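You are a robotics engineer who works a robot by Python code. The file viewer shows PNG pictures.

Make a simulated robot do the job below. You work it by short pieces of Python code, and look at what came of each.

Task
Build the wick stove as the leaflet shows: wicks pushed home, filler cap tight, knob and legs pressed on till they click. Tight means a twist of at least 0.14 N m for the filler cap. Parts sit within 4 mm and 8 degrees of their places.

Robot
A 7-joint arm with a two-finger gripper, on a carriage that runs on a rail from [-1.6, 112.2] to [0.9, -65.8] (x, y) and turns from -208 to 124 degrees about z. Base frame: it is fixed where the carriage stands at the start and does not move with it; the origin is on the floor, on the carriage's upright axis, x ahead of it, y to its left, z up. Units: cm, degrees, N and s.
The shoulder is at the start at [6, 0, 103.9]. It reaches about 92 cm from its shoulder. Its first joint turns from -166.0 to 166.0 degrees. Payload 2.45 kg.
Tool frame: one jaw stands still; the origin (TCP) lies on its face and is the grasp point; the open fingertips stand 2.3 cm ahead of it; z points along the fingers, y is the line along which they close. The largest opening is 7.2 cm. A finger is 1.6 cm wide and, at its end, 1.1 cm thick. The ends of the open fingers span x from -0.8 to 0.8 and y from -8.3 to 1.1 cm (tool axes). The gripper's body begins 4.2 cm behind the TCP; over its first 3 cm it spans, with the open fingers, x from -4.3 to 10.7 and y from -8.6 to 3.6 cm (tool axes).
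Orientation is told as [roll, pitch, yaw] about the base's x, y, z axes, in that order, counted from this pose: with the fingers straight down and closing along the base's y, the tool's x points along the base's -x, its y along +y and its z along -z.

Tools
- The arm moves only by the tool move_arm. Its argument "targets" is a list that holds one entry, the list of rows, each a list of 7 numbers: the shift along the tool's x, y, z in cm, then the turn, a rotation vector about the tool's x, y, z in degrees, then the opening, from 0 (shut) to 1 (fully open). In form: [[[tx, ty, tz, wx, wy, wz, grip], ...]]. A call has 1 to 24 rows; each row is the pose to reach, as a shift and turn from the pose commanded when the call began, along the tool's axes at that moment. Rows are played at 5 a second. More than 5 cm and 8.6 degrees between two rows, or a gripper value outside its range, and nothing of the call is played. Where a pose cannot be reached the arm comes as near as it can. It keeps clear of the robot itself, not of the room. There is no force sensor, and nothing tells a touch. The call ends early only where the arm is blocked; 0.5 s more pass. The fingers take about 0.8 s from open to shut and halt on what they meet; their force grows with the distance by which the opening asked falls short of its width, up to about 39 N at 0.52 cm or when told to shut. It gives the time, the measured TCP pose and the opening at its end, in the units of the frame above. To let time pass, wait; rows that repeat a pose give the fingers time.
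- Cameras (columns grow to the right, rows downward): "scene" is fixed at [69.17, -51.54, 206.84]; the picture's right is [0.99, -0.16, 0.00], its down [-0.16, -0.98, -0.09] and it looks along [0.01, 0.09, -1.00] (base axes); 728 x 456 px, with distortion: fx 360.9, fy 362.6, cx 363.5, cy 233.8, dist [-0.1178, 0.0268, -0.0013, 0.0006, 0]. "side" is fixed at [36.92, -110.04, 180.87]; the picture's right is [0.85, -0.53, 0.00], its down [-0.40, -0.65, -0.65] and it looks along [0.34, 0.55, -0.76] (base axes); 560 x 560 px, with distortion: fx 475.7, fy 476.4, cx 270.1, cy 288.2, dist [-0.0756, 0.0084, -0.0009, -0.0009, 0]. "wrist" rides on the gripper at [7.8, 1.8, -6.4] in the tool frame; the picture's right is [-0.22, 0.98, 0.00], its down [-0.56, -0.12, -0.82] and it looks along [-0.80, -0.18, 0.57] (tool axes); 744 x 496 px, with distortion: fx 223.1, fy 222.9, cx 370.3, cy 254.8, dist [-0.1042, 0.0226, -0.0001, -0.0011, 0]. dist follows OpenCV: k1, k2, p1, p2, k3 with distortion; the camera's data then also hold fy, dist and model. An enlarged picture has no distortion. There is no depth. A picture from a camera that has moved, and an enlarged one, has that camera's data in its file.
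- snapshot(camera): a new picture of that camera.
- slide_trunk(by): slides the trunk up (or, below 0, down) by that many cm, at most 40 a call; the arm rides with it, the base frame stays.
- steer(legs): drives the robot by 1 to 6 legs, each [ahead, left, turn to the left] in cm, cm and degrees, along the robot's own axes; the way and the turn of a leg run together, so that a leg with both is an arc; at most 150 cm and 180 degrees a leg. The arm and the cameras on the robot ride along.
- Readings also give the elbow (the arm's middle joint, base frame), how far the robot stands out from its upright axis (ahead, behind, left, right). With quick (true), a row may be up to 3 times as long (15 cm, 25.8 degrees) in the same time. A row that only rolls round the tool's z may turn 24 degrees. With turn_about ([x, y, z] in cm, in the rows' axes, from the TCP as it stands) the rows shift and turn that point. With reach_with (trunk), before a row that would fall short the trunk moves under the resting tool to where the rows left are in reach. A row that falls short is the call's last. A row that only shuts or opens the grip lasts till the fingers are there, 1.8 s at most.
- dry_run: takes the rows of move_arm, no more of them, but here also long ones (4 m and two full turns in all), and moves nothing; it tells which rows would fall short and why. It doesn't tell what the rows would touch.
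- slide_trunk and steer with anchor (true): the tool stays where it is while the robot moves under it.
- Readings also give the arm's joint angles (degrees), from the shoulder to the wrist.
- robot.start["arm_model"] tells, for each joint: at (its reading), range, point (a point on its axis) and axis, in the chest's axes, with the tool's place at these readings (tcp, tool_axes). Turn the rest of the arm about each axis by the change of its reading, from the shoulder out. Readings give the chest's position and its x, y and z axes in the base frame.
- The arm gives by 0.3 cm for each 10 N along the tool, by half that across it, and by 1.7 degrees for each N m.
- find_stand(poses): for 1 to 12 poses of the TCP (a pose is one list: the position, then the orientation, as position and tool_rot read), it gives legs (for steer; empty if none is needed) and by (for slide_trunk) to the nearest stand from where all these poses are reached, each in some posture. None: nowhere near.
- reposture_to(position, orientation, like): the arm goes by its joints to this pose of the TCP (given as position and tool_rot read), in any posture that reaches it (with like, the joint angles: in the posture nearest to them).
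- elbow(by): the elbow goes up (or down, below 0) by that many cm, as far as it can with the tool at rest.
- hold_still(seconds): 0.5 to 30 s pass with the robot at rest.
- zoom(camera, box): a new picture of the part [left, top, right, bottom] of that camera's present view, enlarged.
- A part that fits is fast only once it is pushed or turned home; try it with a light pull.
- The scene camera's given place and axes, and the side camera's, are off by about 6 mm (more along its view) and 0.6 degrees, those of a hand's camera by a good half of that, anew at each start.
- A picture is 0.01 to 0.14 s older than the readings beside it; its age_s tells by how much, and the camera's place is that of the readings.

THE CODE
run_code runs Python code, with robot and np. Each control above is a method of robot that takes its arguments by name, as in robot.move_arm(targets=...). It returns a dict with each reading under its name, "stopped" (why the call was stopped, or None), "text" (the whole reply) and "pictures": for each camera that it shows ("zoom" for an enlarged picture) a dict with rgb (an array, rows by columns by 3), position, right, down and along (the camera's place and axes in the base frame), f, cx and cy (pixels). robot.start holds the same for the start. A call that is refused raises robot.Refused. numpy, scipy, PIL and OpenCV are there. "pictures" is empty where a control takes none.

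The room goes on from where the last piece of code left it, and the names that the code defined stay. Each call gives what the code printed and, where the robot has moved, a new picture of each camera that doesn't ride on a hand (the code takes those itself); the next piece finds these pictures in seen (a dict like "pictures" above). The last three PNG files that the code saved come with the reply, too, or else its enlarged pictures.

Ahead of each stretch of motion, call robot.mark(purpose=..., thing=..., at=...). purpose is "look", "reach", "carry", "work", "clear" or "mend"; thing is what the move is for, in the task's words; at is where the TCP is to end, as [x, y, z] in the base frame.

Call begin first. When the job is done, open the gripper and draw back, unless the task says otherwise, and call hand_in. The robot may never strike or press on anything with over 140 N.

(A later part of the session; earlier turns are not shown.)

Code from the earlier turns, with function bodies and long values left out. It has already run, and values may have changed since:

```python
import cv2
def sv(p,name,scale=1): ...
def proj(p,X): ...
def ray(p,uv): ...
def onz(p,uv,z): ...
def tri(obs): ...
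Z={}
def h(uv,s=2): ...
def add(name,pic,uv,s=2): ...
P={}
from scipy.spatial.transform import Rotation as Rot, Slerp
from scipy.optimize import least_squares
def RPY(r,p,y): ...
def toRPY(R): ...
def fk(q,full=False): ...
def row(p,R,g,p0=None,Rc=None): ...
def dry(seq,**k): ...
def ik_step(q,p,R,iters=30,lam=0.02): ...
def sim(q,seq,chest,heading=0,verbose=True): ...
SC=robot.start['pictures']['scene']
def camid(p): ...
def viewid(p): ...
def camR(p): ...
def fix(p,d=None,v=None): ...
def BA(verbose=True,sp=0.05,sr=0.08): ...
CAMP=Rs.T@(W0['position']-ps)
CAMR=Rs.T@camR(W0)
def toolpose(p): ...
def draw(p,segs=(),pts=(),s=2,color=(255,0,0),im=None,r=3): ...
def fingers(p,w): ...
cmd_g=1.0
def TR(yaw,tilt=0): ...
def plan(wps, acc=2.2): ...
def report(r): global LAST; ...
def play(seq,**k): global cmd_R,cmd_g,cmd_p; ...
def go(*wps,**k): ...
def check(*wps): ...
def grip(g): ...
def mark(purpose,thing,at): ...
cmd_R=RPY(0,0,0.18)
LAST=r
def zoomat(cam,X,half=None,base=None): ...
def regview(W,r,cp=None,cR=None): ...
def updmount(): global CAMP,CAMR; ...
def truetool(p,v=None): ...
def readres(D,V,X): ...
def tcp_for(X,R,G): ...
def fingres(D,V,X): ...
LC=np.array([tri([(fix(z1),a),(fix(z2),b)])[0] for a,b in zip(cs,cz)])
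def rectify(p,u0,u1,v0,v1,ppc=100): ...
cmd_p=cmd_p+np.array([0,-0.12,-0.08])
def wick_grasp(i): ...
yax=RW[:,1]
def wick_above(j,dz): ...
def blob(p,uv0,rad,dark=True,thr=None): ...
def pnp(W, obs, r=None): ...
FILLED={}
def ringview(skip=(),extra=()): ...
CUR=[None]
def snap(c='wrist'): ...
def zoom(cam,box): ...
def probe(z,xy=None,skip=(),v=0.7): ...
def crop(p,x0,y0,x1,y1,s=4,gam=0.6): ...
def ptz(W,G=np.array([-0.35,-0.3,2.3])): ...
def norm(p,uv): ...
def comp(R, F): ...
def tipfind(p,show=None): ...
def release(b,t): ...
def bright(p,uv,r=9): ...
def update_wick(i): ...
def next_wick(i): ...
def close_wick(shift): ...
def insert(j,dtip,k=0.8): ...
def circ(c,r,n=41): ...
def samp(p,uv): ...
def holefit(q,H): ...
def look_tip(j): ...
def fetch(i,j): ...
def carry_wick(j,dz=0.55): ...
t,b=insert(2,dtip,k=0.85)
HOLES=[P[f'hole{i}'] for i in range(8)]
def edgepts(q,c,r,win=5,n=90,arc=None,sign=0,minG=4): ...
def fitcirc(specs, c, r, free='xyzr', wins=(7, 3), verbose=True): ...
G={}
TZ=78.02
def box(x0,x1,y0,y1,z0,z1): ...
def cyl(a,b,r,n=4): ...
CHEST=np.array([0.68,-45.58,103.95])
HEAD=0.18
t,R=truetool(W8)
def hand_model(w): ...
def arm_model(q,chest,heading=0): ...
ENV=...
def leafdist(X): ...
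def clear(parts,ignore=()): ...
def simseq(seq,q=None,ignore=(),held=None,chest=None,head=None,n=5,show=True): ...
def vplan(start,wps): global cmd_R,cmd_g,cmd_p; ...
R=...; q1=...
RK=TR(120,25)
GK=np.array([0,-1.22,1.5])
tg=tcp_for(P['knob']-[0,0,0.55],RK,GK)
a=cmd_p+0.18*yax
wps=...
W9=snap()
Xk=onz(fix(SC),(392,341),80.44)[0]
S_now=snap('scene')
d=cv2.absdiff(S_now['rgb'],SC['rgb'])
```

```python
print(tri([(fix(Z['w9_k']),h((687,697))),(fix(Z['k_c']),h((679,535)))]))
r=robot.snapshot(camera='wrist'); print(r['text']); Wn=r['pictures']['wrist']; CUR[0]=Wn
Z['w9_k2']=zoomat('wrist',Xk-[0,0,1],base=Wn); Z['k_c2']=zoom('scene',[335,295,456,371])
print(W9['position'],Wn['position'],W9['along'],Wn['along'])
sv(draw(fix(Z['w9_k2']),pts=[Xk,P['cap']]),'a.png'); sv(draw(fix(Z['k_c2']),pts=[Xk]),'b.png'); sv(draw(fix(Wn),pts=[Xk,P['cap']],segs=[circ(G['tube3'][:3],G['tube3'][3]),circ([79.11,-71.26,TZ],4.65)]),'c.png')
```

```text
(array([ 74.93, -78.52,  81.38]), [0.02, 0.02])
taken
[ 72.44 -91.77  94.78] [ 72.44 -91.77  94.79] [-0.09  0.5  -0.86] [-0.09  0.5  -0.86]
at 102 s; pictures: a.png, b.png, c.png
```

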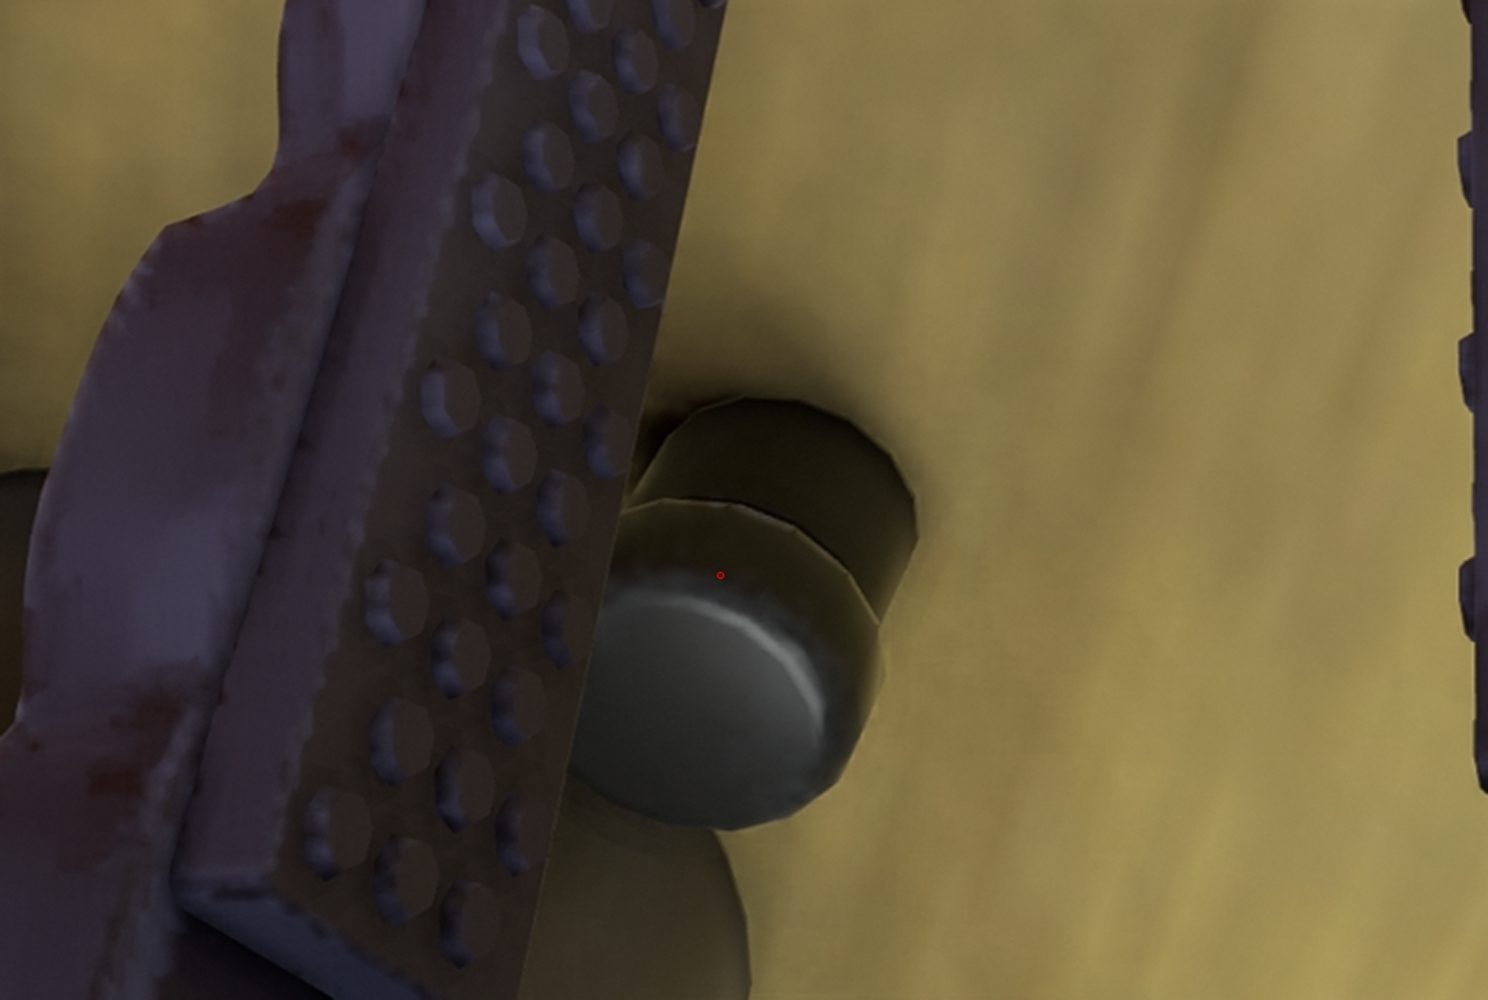

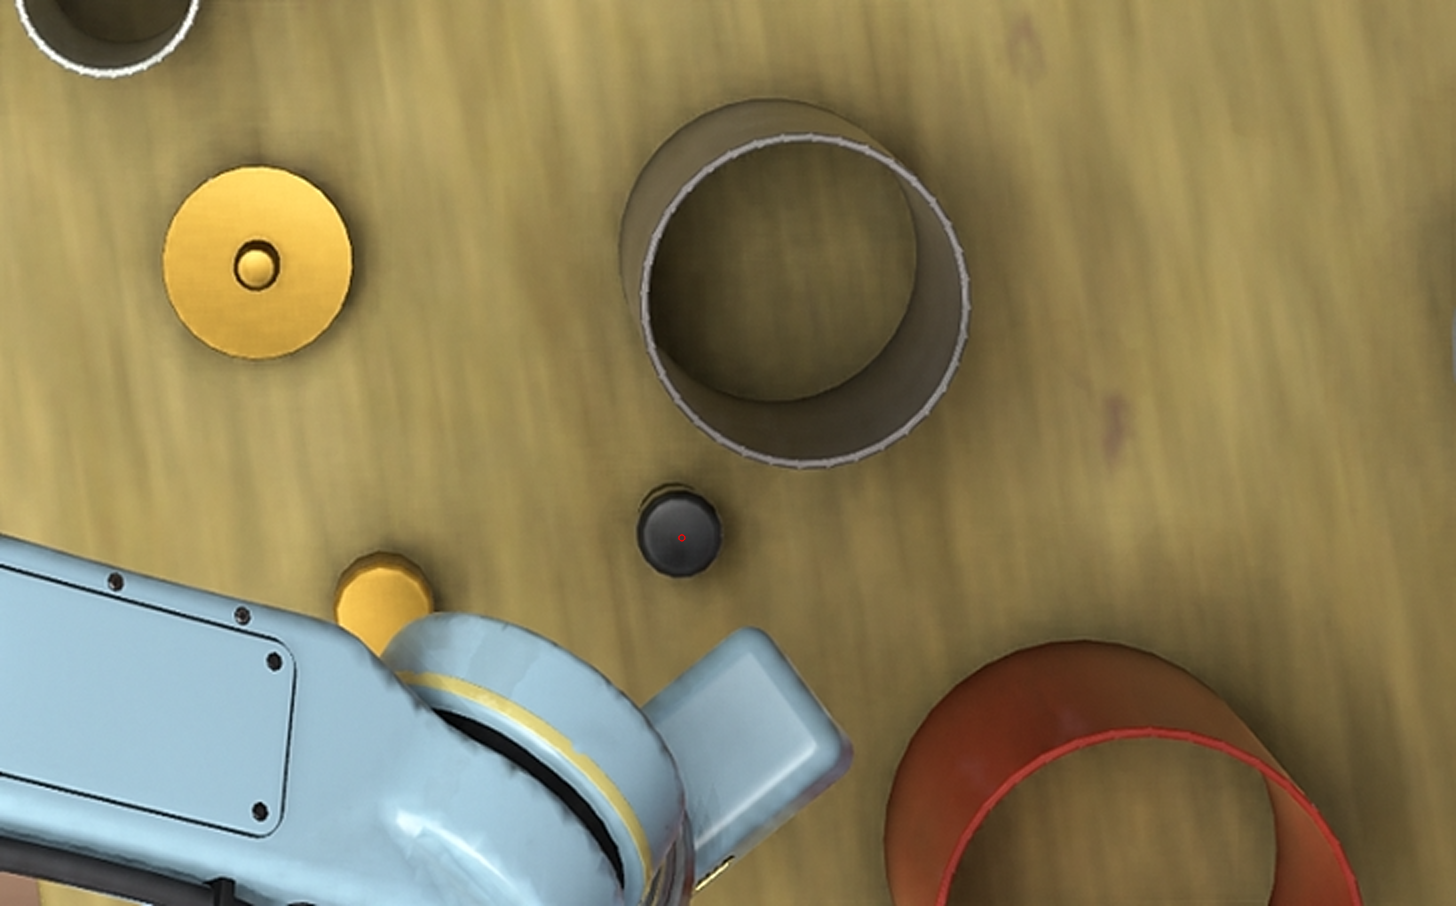

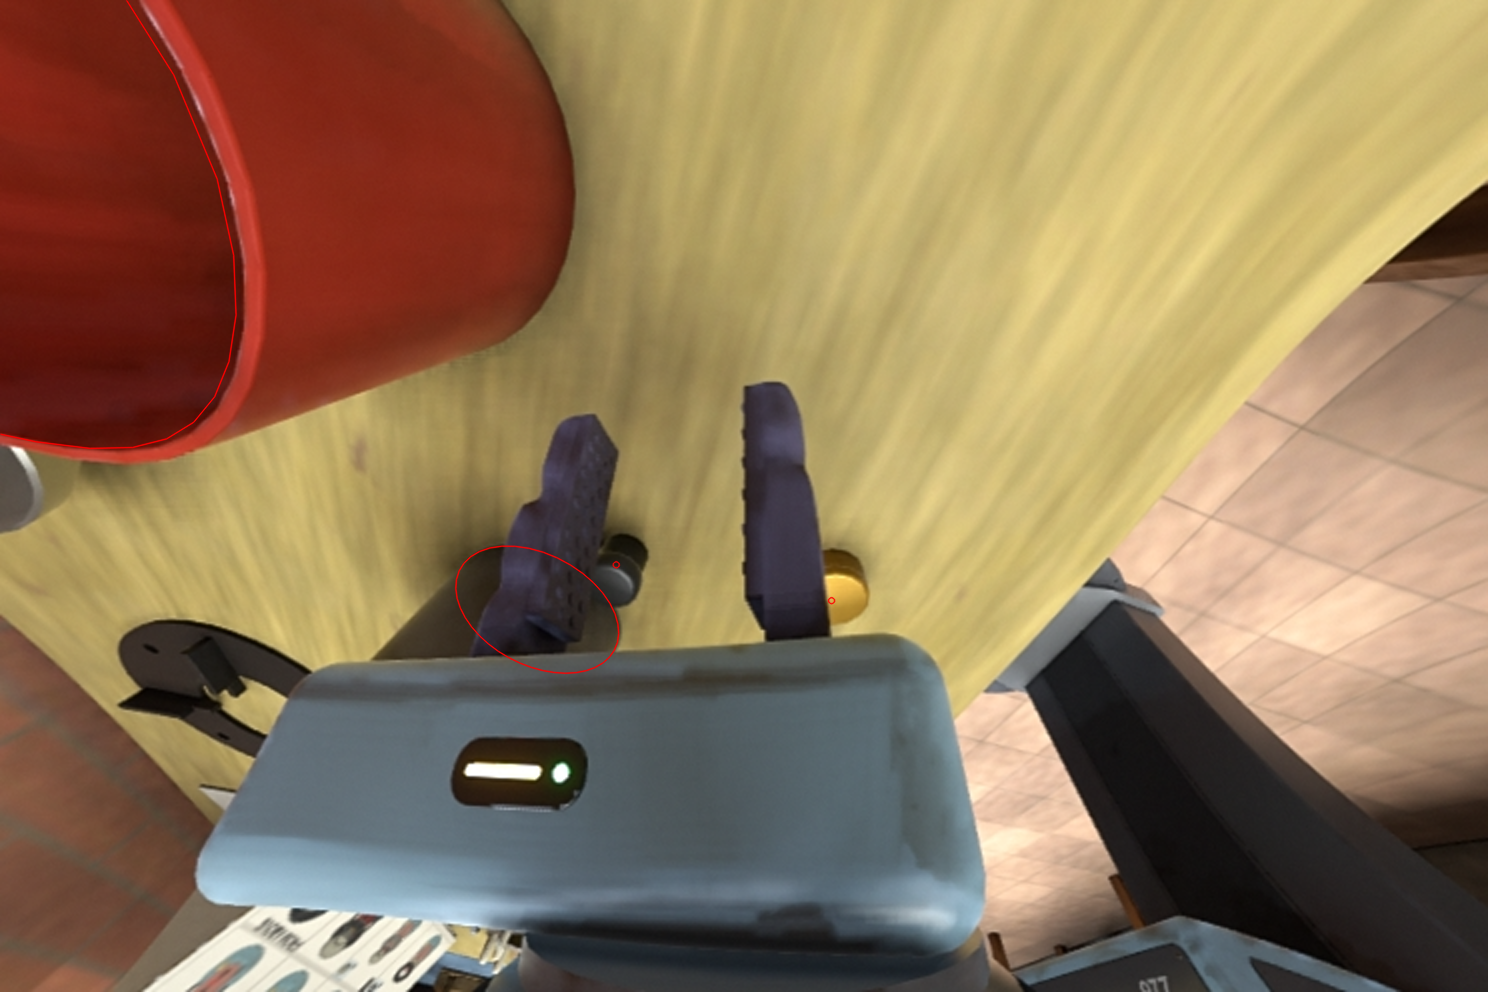

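```python
r=robot.hold_still(seconds=1.0); report(r)
W9=snap(); regview(W9,LAST,cmd_p.copy(),cmd_R.copy())
Z['w9_k']=zoomat('wrist',Xk-[0,0,1],base=W9); Z['k_c']=zoom('scene',[335,295,456,371]); Z['k_s']=zoomat('side',Xk)
sv(draw(fix(Z['w9_k']),pts=[Xk]),'a.png'); sv(draw(fix(Z['k_c']),pts=[Xk]),'b.png'); sv(draw(fix(Z['k_s']),pts=[Xk]),'c.png')
```

```text
t=103.2 cmd=[ 71.73 -87.07  85.74] err=[0.11 0.01 0.19] rot_err=[-0.26  0.06  0.02] w=3.74 q=[  30.   72.    1.   45.  -33.   51. -151.] stop=None
at 103 s; pictures: scene, side, a.png, b.png, c.png
```

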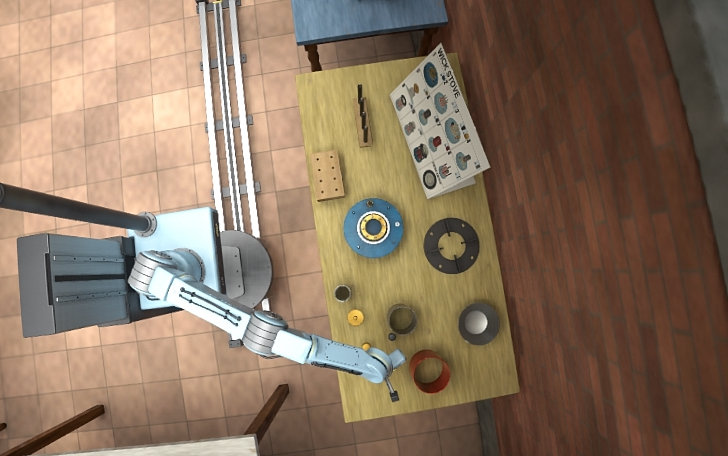

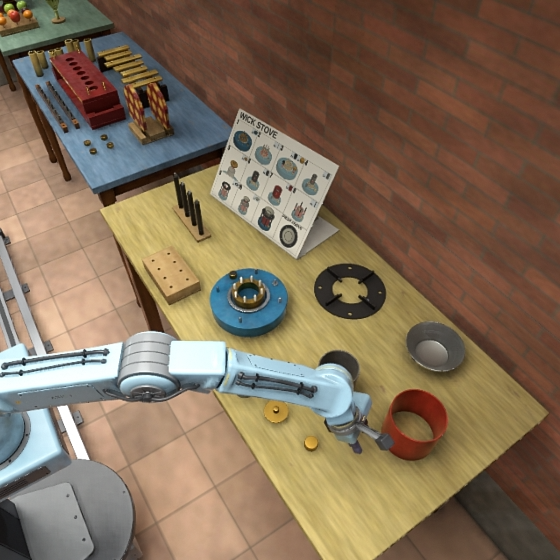

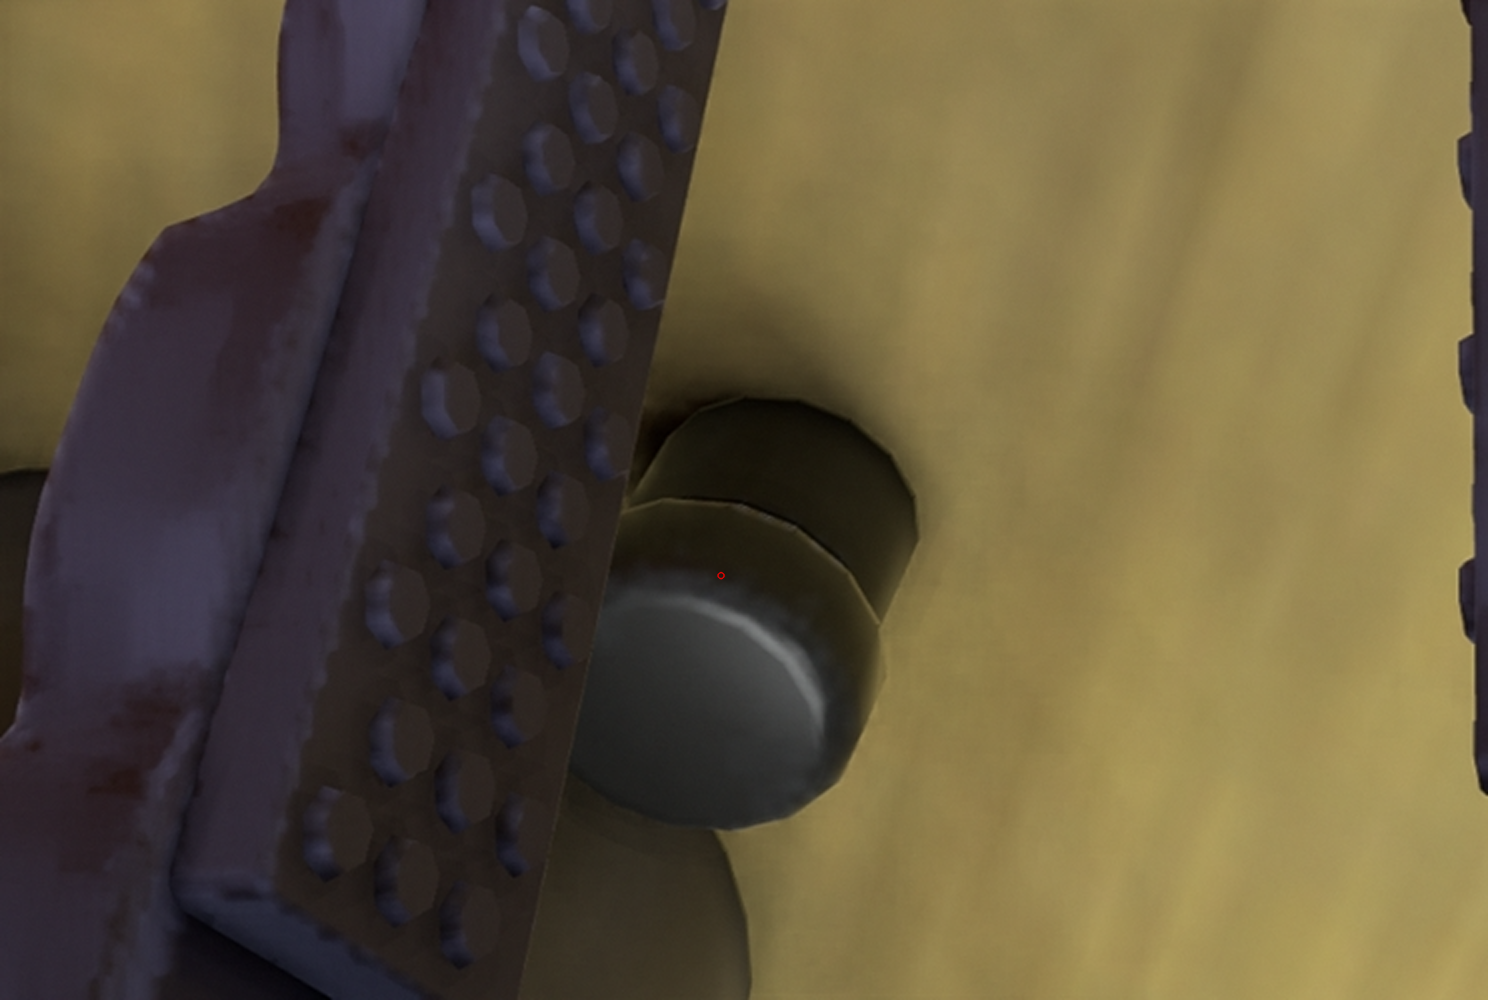

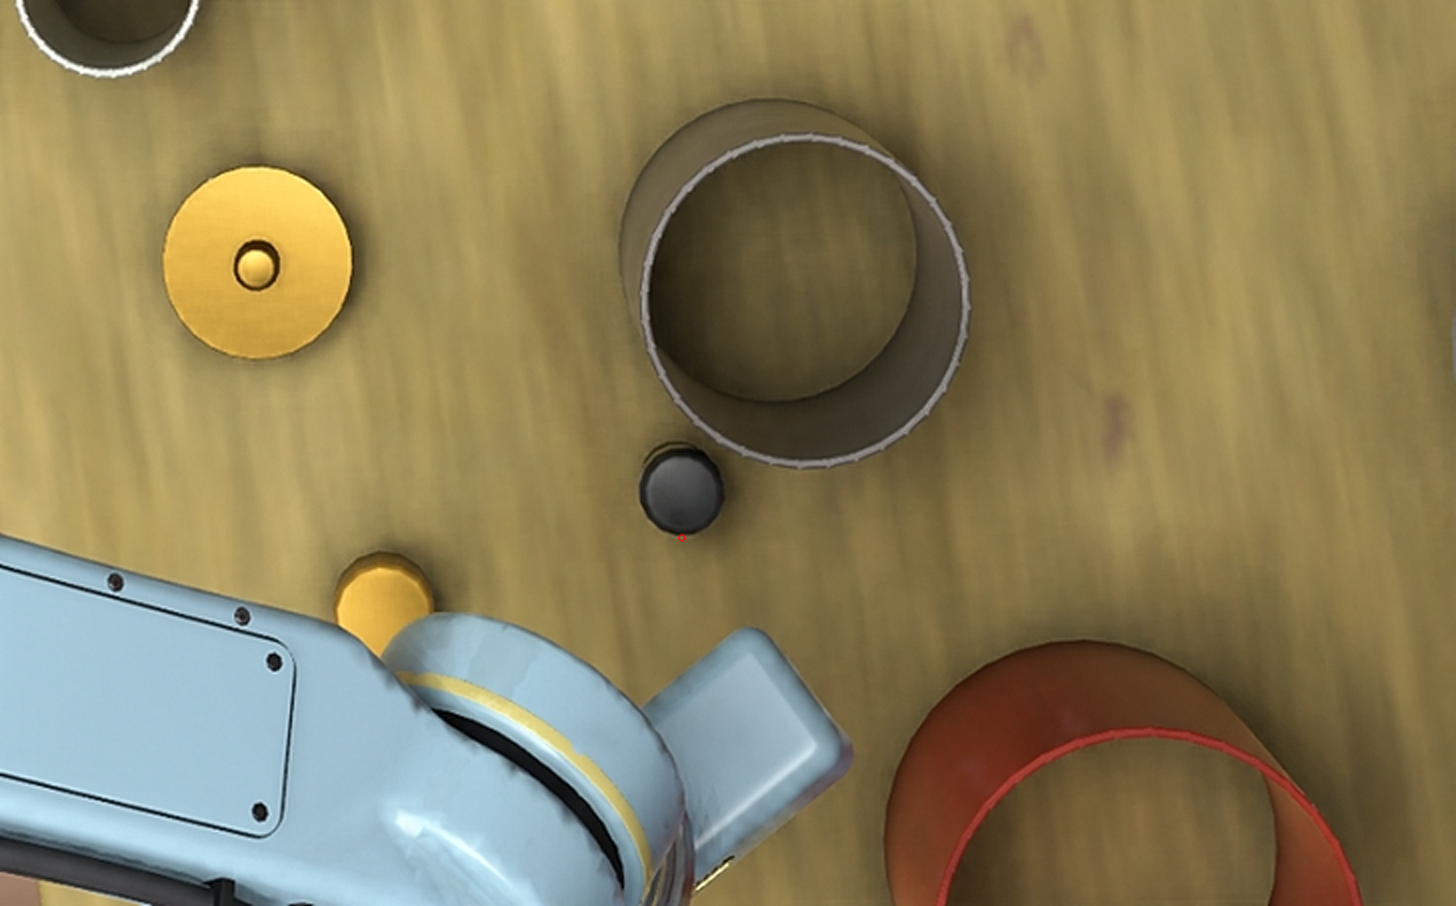

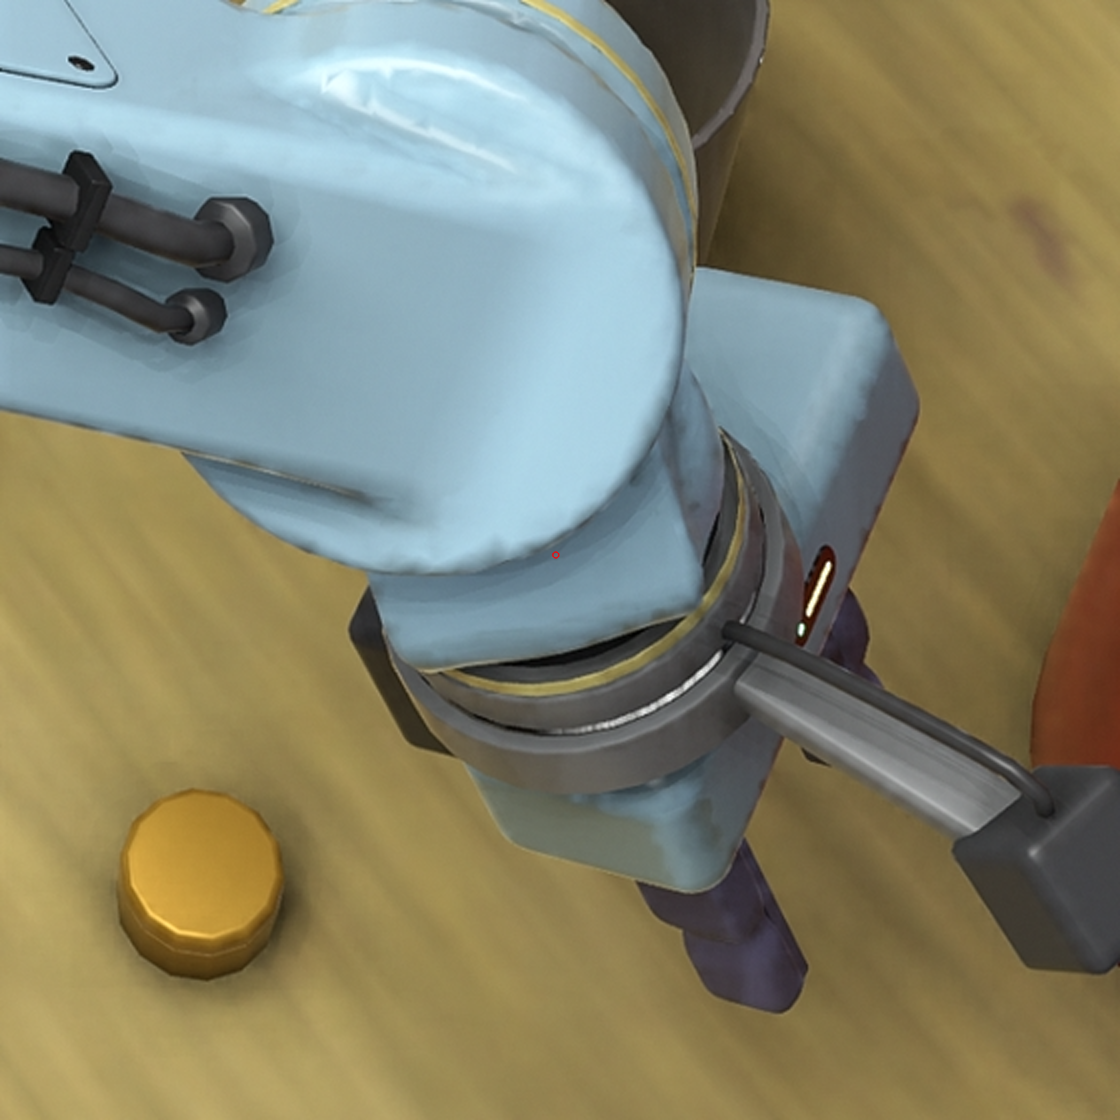

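```python
Xk,e=tri([(fix(Z['w9_k']),h((688,698))),(fix(Z['k_c']),h((682,492)))]); print(Xk,e)
Xk=onz(fix(Z['k_c']),h((682,492)),80.44)[0]; print(Xk); ENV['knob']=(Xk[0],Xk[1],1.25,TZ,80.45)
def TU(phi,tilt): return RPY(0,-tilt,phi)   # camera on the under side, fingers pointing toward phi
res={}
for tilt in (22,26,30):
  for phi in (25,32,40):
    R=TU(phi,tilt); tg=tcp_for(Xk-[0,0,0.55],R,[0,-1.22,1.5]); back=-np.array([np.cos(np.radians(phi)),np.sin(np.radians(phi)),0])
    seq=plan([dict(p=tg+[0,0,6.5]+3.5*back,R=R,g=0.46,b=2),dict(p=tg,v=1.5)])
    print('pick',tilt,phi,tg); res[tilt]=(tg,R,simseq(seq,ignore=['knob',('fixed','table'),('moving','table')],n=6))
for tilt in (22,26,30):
  for phi in (45,55,65):
    tg,R,q1=res[tilt]; R2=TU(phi,tilt); tg2=tcp_for([82.37,-39.14,85.75-0.55],R2,[0,-1.22,1.5])
    seq=vplan((tg+[0,0,13],R,0.35),[dict(p=tg2+[0,0,7],R=R2,b=3),dict(p=tg2,g=0.45)])
    print('place',tilt,phi,tg2); simseq(seq,q=q1,ignore=['knob','spindle',('fixed','tank'),('moving','tank')],n=5)
```

```text
[ 75.18 -77.5   80.35] [0.09, 0.09]
[ 75.27 -77.49  80.44]
pick 22 25 [ 74.24 -76.62  81.28]
 rows 19 ikerr 0.00 q_end [ 31.  75.   5.  45.   3.  57. -80.] q4min 40 q7 -149..-80 | motor/tube2 0.0@18, fixed/tube2 0.7@18, body/tube2 1.6@18, cam/cap 2.9@18, moving/tube2 3.3@18, flange/tube2 3.4@18
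pick 22 32 [ 74.14 -76.76  81.28]
 rows 19 ikerr 0.00 q_end [ 32.  77.   6.  41.  -0.  62. -88.] q4min 37 q7 -150..-88 | motor/tube2 0.3@18, fixed/tube2 0.9@18, body/tube2 2.0@18, cam/cap 2.9@18, moving/tube2 3.0@18, flange/tube2 3.6@18
pick 22 40 [ 74.05 -76.92  81.28]
 rows 18 ikerr 0.00 q_end [ 32.  79.   8.  35.  -4.  70. -97.] q4min 33 q7 -150..-97 | motor/tube2 0.6@17, fixed/tube2 1.3@17, body/tube2 2.4@17, moving/tube2 2.7@17, cam/cap 3.0@17, body/tube3 3.8@17
pick 26 25 [ 74.15 -76.66  81.24]
 rows 20 ikerr 0.00 q_end [ 33.  74.   8.  49.   6.  52. -83.] q4min 40 q7 -149..-83 | motor/tube2 0.5@19, fixed/tube2 0.7@19, body/tube2 2.0@19, cam/cap 2.1@19, moving/tube2 3.3@19, flange/tube2 3.8@19
pick 26 32 [ 74.06 -76.81  81.24]
 rows 19 ikerr 0.00 q_end [ 34.  76.   9.  45.   3.  58. -90.] q4min 37 q7 -150..-90 | motor/tube2 0.8@18, fixed/tube2 0.9@18, cam/cap 2.2@18, body/tube2 2.4@18, moving/tube2 3.0@18, cam/table 3.9@18
pick 26 40 [ 73.98 -76.98  81.24]
 rows 18 ikerr 0.00 q_end [ 34.  79.  11.  38.  -1.  67. -99.] q4min 33 q7 -150..-99 | motor/tube2 1.2@17, fixed/tube2 1.2@17, cam/cap 2.3@17, moving/tube2 2.7@17, body/tube2 2.8@17, body/tube3 3.8@17
pick 30 25 [ 74.07 -76.7   81.19]
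 rows 20 ikerr 0.00 q_end [ 35.  73.  11.  52.  10.  48. -86.] q4min 40 q7 -150..-86 | fixed/tube2 0.6@19, motor/tube2 1.0@19, cam/cap 1.4@19, body/tube2 2.4@19, cam/table 3.1@19, moving/tube2 3.3@19
pick 30 32 [ 73.98 -76.86  81.19]
 rows 19 ikerr 0.00 q_end [ 36.  75.  13.  47.   6.  55. -93.] q4min 38 q7 -150..-93 | fixed/tube2 0.9@18, motor/tube2 1.3@18, cam/cap 1.4@18, body/tube2 2.9@18, moving/tube2 3.0@18, cam/table 3.1@18
pick 30 40 [ 73.91 -77.04  81.19]
 rows 18 ikerr 0.00 q_end [  36.   78.   14.   40.    2.   64. -102.] q4min 33 q7 -150..-102 | fixed/tube2 1.2@17, cam/cap 1.6@17, motor/tube2 1.7@17, moving/tube2 2.7@17, cam/table 3.1@17, body/tube2 3.2@17
place 22 45 [ 81.11 -38.67  86.59]
 rows 12 ikerr 0.00 q_end [  1.  69.   6.  49.  -1.  55. -66.] q4min 39 q7 -96..-66 | fixed/wicks 0.9@11, cam/wicks 0.9@11, body/wicks 2.3@11, fixed/stud1 3.5@11, moving/tube2 4.2@2
place 22 55 [ 81.05 -38.9   86.59]
 rows 12 ikerr 0.00 q_end [  2.  71.   9.  45.  -4.  61. -78.] q4min 39 q7 -97..-78 | fixed/wicks 0.8@11, cam/wicks 1.8@11, body/wicks 2.3@11, fixed/stud1 3.5@11, moving/tube2 4.2@2
place 22 65 [ 81.03 -39.13  86.59]
 rows 12 ikerr 0.00 q_end [  3.  74.  11.  39.  -8.  70. -90.] q4min 38 q7 -97..-90 | fixed/wicks 0.9@11, body/wicks 2.3@11, cam/wicks 3.1@11, fixed/stud1 3.7@11, moving/tube2 4.2@2
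place 26 45 [ 81.04 -38.74  86.55]
 rows 12 ikerr 0.00 q_end [  3.  67.   8.  53.   3.  49. -68.] q4min 42 q7 -97..-68 | cam/wicks 0.4@11, fixed/wicks 0.7@11, body/wicks 2.0@11, cam/stud3 3.4@11, fixed/stud1 3.5@11
place 26 55 [ 80.99 -38.98  86.55]
 rows 12 ikerr 0.00 q_end [  4.  70.  11.  49.  -1.  56. -80.] q4min 42 q7 -98..-80 | fixed/wicks 0.7@11, cam/wicks 1.7@11, body/wicks 2.0@11, fixed/stud1 3.5@11, moving/tube2 4.2@2
place 26 65 [ 80.99 -39.22  86.55]
 rows 12 ikerr 0.00 q_end [  5.  73.  14.  42.  -5.  66. -91.] q4min 41 q7 -98..-91 | fixed/wicks 0.8@11, body/wicks 2.0@11, cam/wicks 3.2@11, fixed/stud1 3.7@11, moving/tube2 4.2@2
place 30 45 [ 80.98 -38.81  86.5 ]
 rows 12 ikerr 0.00 q_end [  5.  67.  11.  57.   8.  43. -71.] q4min 45 q7 -98..-70 | cam/wicks 0.5@11, fixed/wicks 0.5@11, body/wicks 1.7@11, cam/stud3 2.5@11, fixed/stud1 3.5@11
place 30 55 [ 80.94 -39.05  86.5 ]
 rows 12 ikerr 0.00 q_end [  7.  69.  14.  52.   3.  52. -82.] q4min 45 q7 -99..-82 | fixed/wicks 0.5@11, body/wicks 1.7@11, cam/wicks 1.9@11, fixed/stud1 3.5@11, cam/tank 3.5@11
place 30 65 [ 80.95 -39.3   86.5 ]
 rows 12 ikerr 0.00 q_end [  7.  72.  17.  45.  -2.  62. -93.] q4min 44 q7 -100..-93 | fixed/wicks 0.7@11, body/wicks 1.7@11, cam/wicks 3.3@11, cam/tank 3.5@11, fixed/stud1 3.7@11
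at 103 s; pictures: none, as the robot has not moved
```

```python
RK=TU(38,26); GK=np.array([0,-1.22,1.5]); Xk=np.array([75.23,-77.5,80.42])
tg=tcp_for(Xk-[0,0,0.55],RK,GK); back=-np.array([np.cos(np.radians(38)),np.sin(np.radians(38)),0]); mark('reach','knob',tg)
wps=[dict(p=tg+[0,0,6.5]+3.5*back,R=RK,g=0.5,b=3),dict(p=tg+[0,0,3.2]+1.5*back+0.25*RK[:,1],v=2.5)]
simseq(plan(wps),ignore=[]); check(*wps); go(*wps)
W10=snap(); regview(W10,LAST,cmd_p.copy(),cmd_R.copy())
Z['w10_k']=zoomat('wrist',Xk-[0,0,1.2],base=W10); Z['k_s']=zoomat('side',Xk); Z['k_c']=zoom('scene',[335,295,456,371])
def knobsegs(X): return [circ(X,1.0),circ(X-[0,0,0.25],1.22),circ(X-[0,0,0.95],1.22),circ(X-[0,0,2.4],1.05)]
sv(draw(fix(Z['w10_k']),segs=knobsegs(Xk)),'a.png'); sv(W10,'b.png',1.5); sv(draw(fix(Z['k_c']),pts=[Xk]),'c.png')
```

```text
rows 15 ikerr 0.00 q_end [ 36.  73.  11.  46.   0.  64. -98.] q4min 34 q7 -150..-98 | fixed/knob 1.9@14, moving/knob 2.2@14, fixed/tube2 2.7@14, fixed/table 4.0@14, moving/table 4.0@14
15 rows; every row is in reach
t=106.6 cmd=[ 72.62 -77.67  84.42] err=[0.03 0.1  0.14] rot_err=[-0.13  0.02  0.06] w=3.67 q=[ 36.  72.  11.  46.  -0.  64. -97.] stop=None
at 107 s; pictures: scene, side, a.png, b.png, c.png
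```

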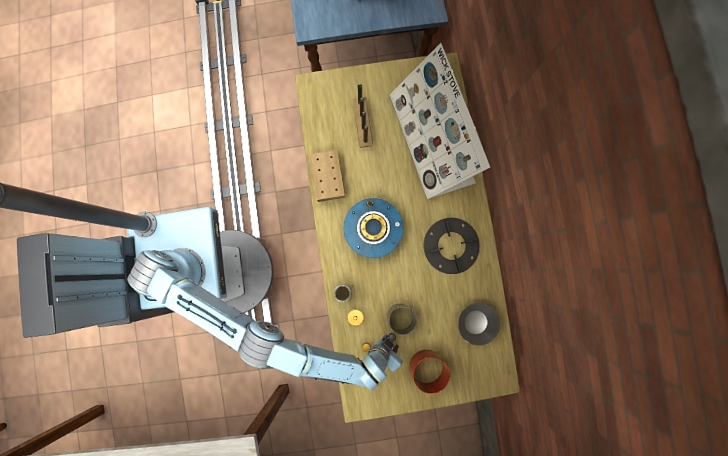

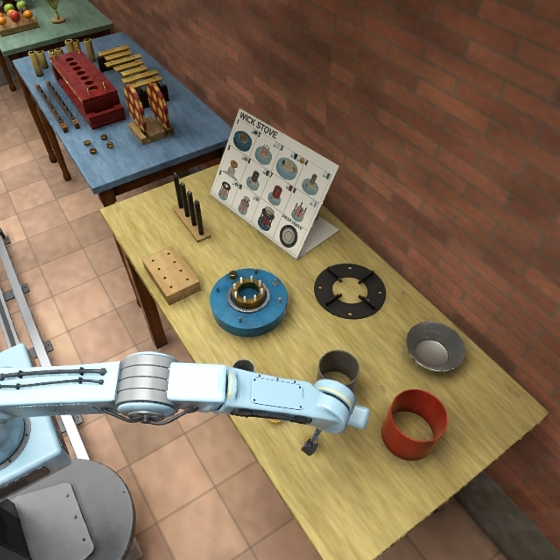

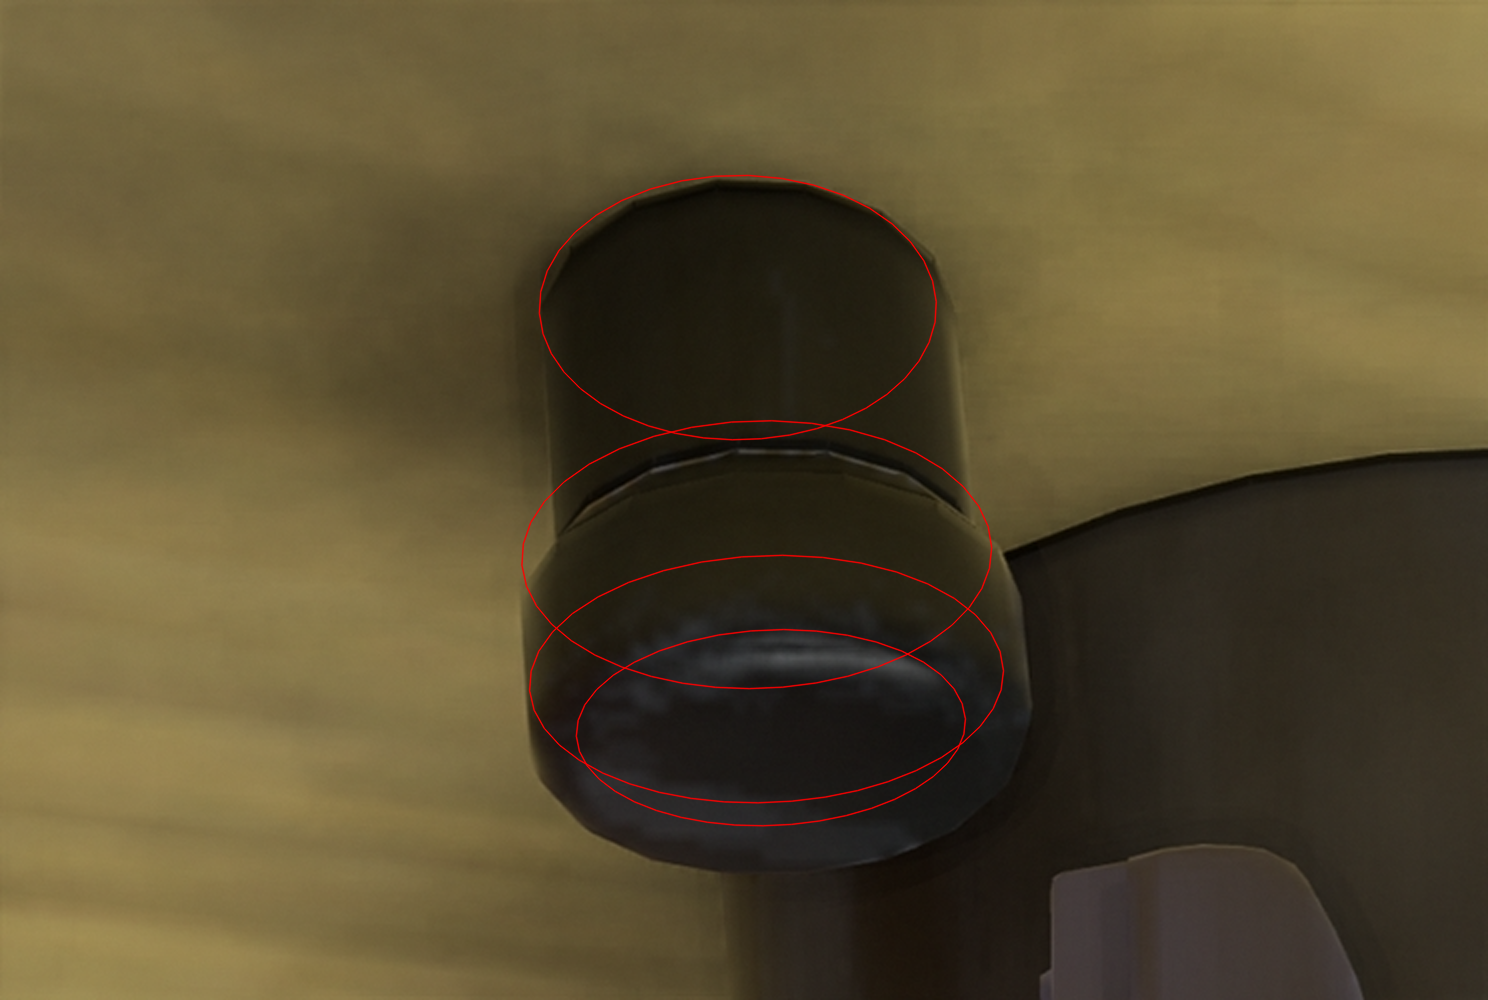

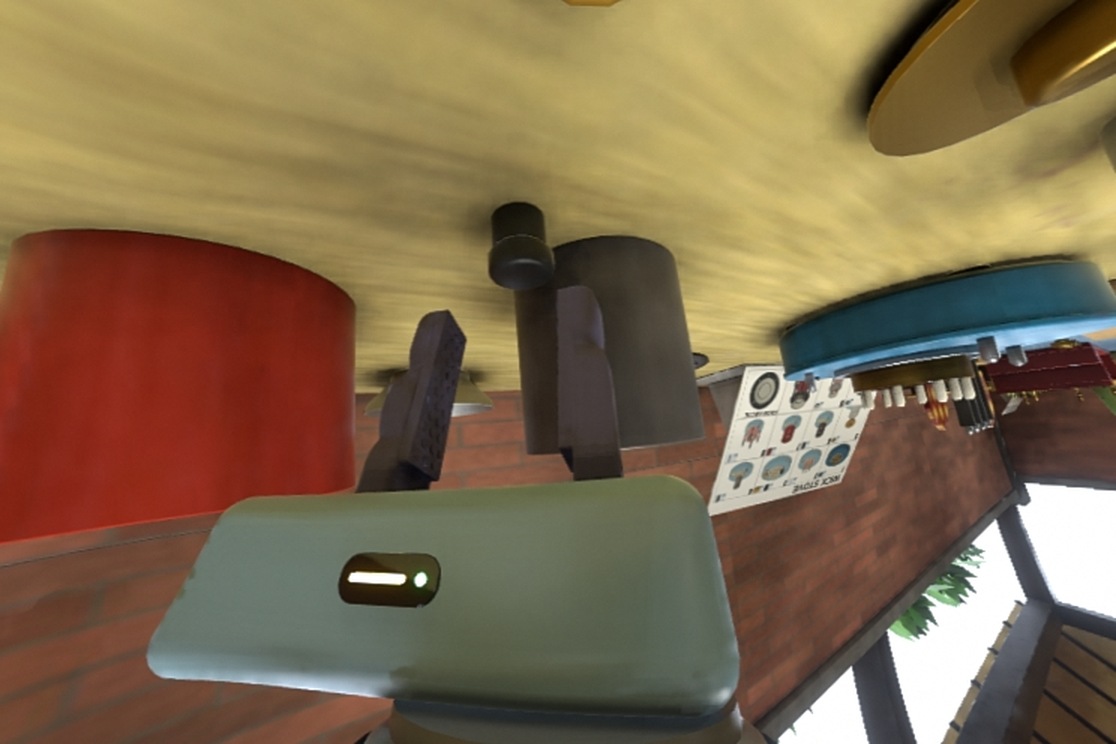

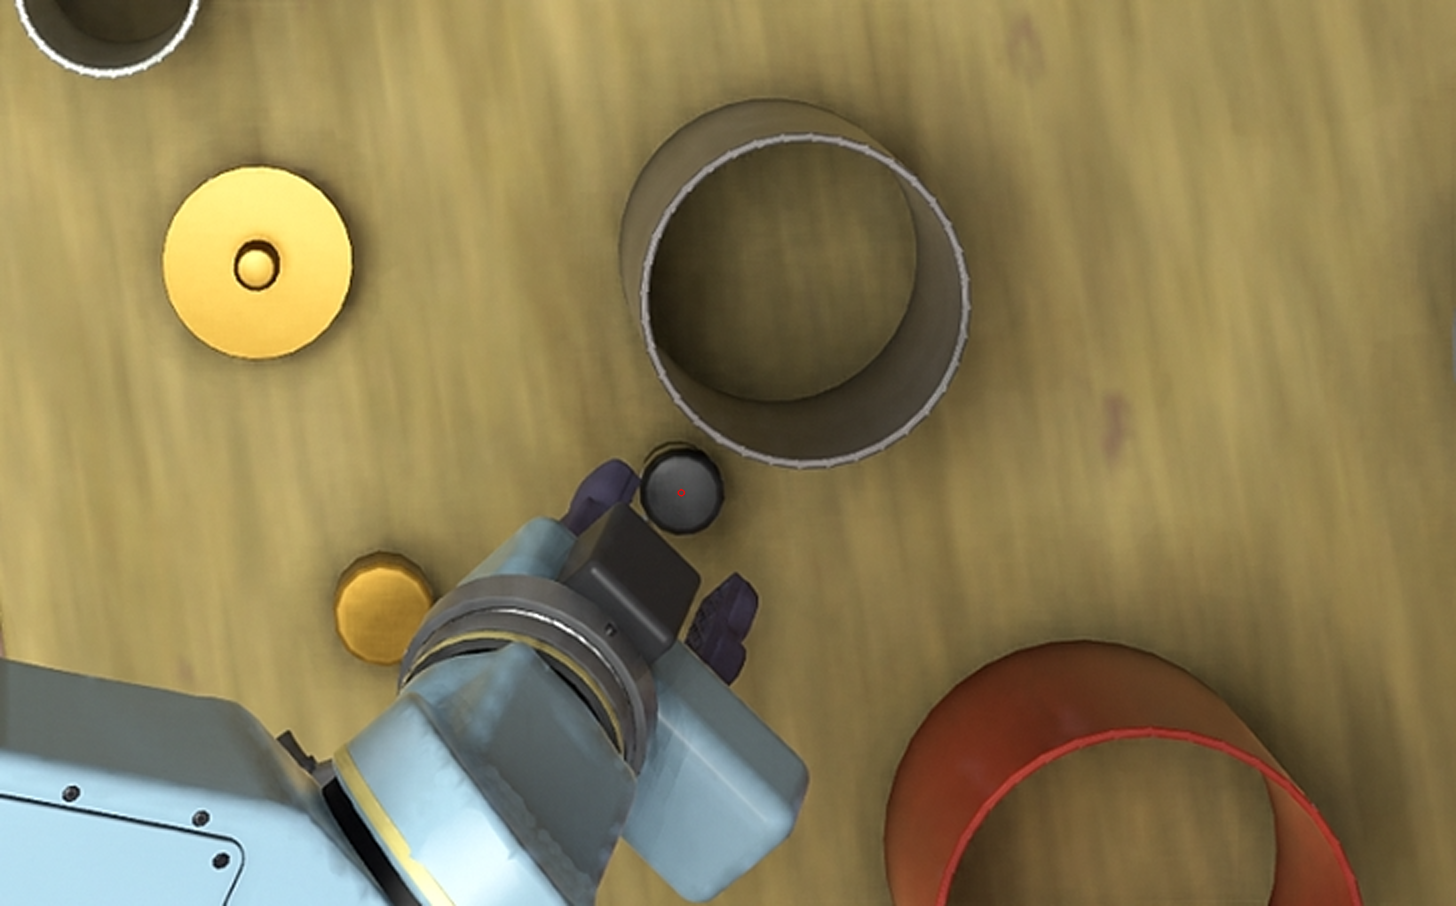

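```python
def sildist(q,uv,base,prof,axis=(0,0,1)):
    # horizontal-ish distance of rays to a solid of revolution; prof: list of (h,r)
    d=ray(q,uv); ax=np.array(axis,float); ax/=np.linalg.norm(ax); prof=np.array(prof,float)
    hs=np.concatenate([np.linspace(a,b,40) for a,b in zip(prof[:-1,0],prof[1:,0])]); rs=np.concatenate([np.linspace(a,b,40) for a,b in zip(prof[:-1,1],prof[1:,1])])
    o=q['position']-np.array(base); out=[]
    for dd in d:
        tt=(hs-o@ax)/(dd@ax); X=o+np.outer(tt,dd)-np.outer(hs,ax); rho=np.linalg.norm(X,axis=1); e=rho-rs; k=np.argmin(e)
        n=X[k]/max(rho[k],1e-6); dp=dd-ax*(dd@ax)
        out.append(e[k]*abs(dd@ax)/np.sqrt((dd@ax)**2+(dp@n)**2))
    return np.array(out)
def kprof(H,rh,rs): return [(0,rs-0.04),(0.05,rs),(H-1.0,rs),(H-0.99,rh),(H-0.25,rh),(H-0.08,rh-0.08),(H,rh-0.25)]
s10=h([(632,203),(717,180),(803,184),(880,211),(933,258),(570,250),(547,400),(553,510),(962,400),(972,510),(521,630),(527,740),(1024,620),(1030,710),(580,832),(655,860),(740,872),(830,866),(920,845),(985,803)])
s9=h([(692,411),(742,398),(800,401),(851,419),(892,456),(914,497),(917,540),(885,670),(838,785),(785,820),(725,829),(660,820),(600,792)])
pnp(W10,[]); 
f=lambda x: np.r_[sildist(fix(Z['w10_k']),s10,[x[0],x[1],x[2]],kprof(*x[3:6])),0.3*sildist(fix(Z['w9_k']),s9,[x[0]+x[6],x[1]+x[7],x[2]],kprof(*x[3:6])),0.1*x[6:8],0.1*(x[2]-TZ),0.1*(x[:2]-[75.26,-77.47])]
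s=least_squares(f,[75.2,-77.5,TZ,2.6,1.3,1.09,0,0]); print(s.x,np.std(s.fun)); KB=s.x[:3].copy(); KP=s.x[3:6].copy()
t,R=truetool(W10); print('true-cmd',t-cmd_p)
```

```text
pnp n=0 rms=0.00 true-cmd [-0.03  0.1   0.21] rot [-0.12  0.02  0.05]
[ 75.19 -77.49  78.02   2.63   1.28   1.08  -0.1   -0.12] 0.008514485898681992
true-cmd [-0.03  0.1   0.21]
at 107 s; pictures: none, as the robot has not moved
```

```python
GK=np.array([0,-1.28,1.45])
tg=tcp_for(KB+[0,0,2.1],RK,GK)-0.7*(t-cmd_p); mark('reach','knob',tg)
wps=[dict(p=tg+[0,0,0.9]+0.4*back+0.22*RK[:,1],v=1.6,b=0.5),dict(p=tg,v=0.7)]
simseq(plan(wps),ignore=['knob']); go(*wps)
W=snap(); Z['k_a']=zoom('wrist',[265,170,405,263]); grip(0.0)
W11=snap(); regview(W11,LAST,cmd_p.copy(),cmd_R.copy()); Z['k_b']=zoom('wrist',[265,170,405,263]); sv(Z['k_a'],'a.png',1); sv(Z['k_b'],'b.png',2)
```

```text
rows 4 ikerr 0.00 q_end [ 34.  78.  11.  40.  -0.  64. -97.] q4min 40 q7 -97..-97 | fixed/table 0.8@3, moving/table 0.8@3, motor/tube2 1.1@3, fixed/tube2 1.2@3, cam/cap 2.3@3
t=107.6 cmd=[ 73.92 -76.94  81.28] err=[0.03 0.15 0.09] rot_err=[-0.06  0.08  0.1 ] w=3.67 q=[ 34.  77.  11.  41.  -0.  64. -97.] stop=None
t=108.4 cmd=[ 73.92 -76.94  81.28] err=[0.03 0.14 0.14] rot_err=[-0.07 -0.06  0.06] w=2.36 q=[ 34.  77.  11.  41.  -0.  64. -97.] stop=None
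at 108 s; pictures: scene, side, a.png, b.png
```

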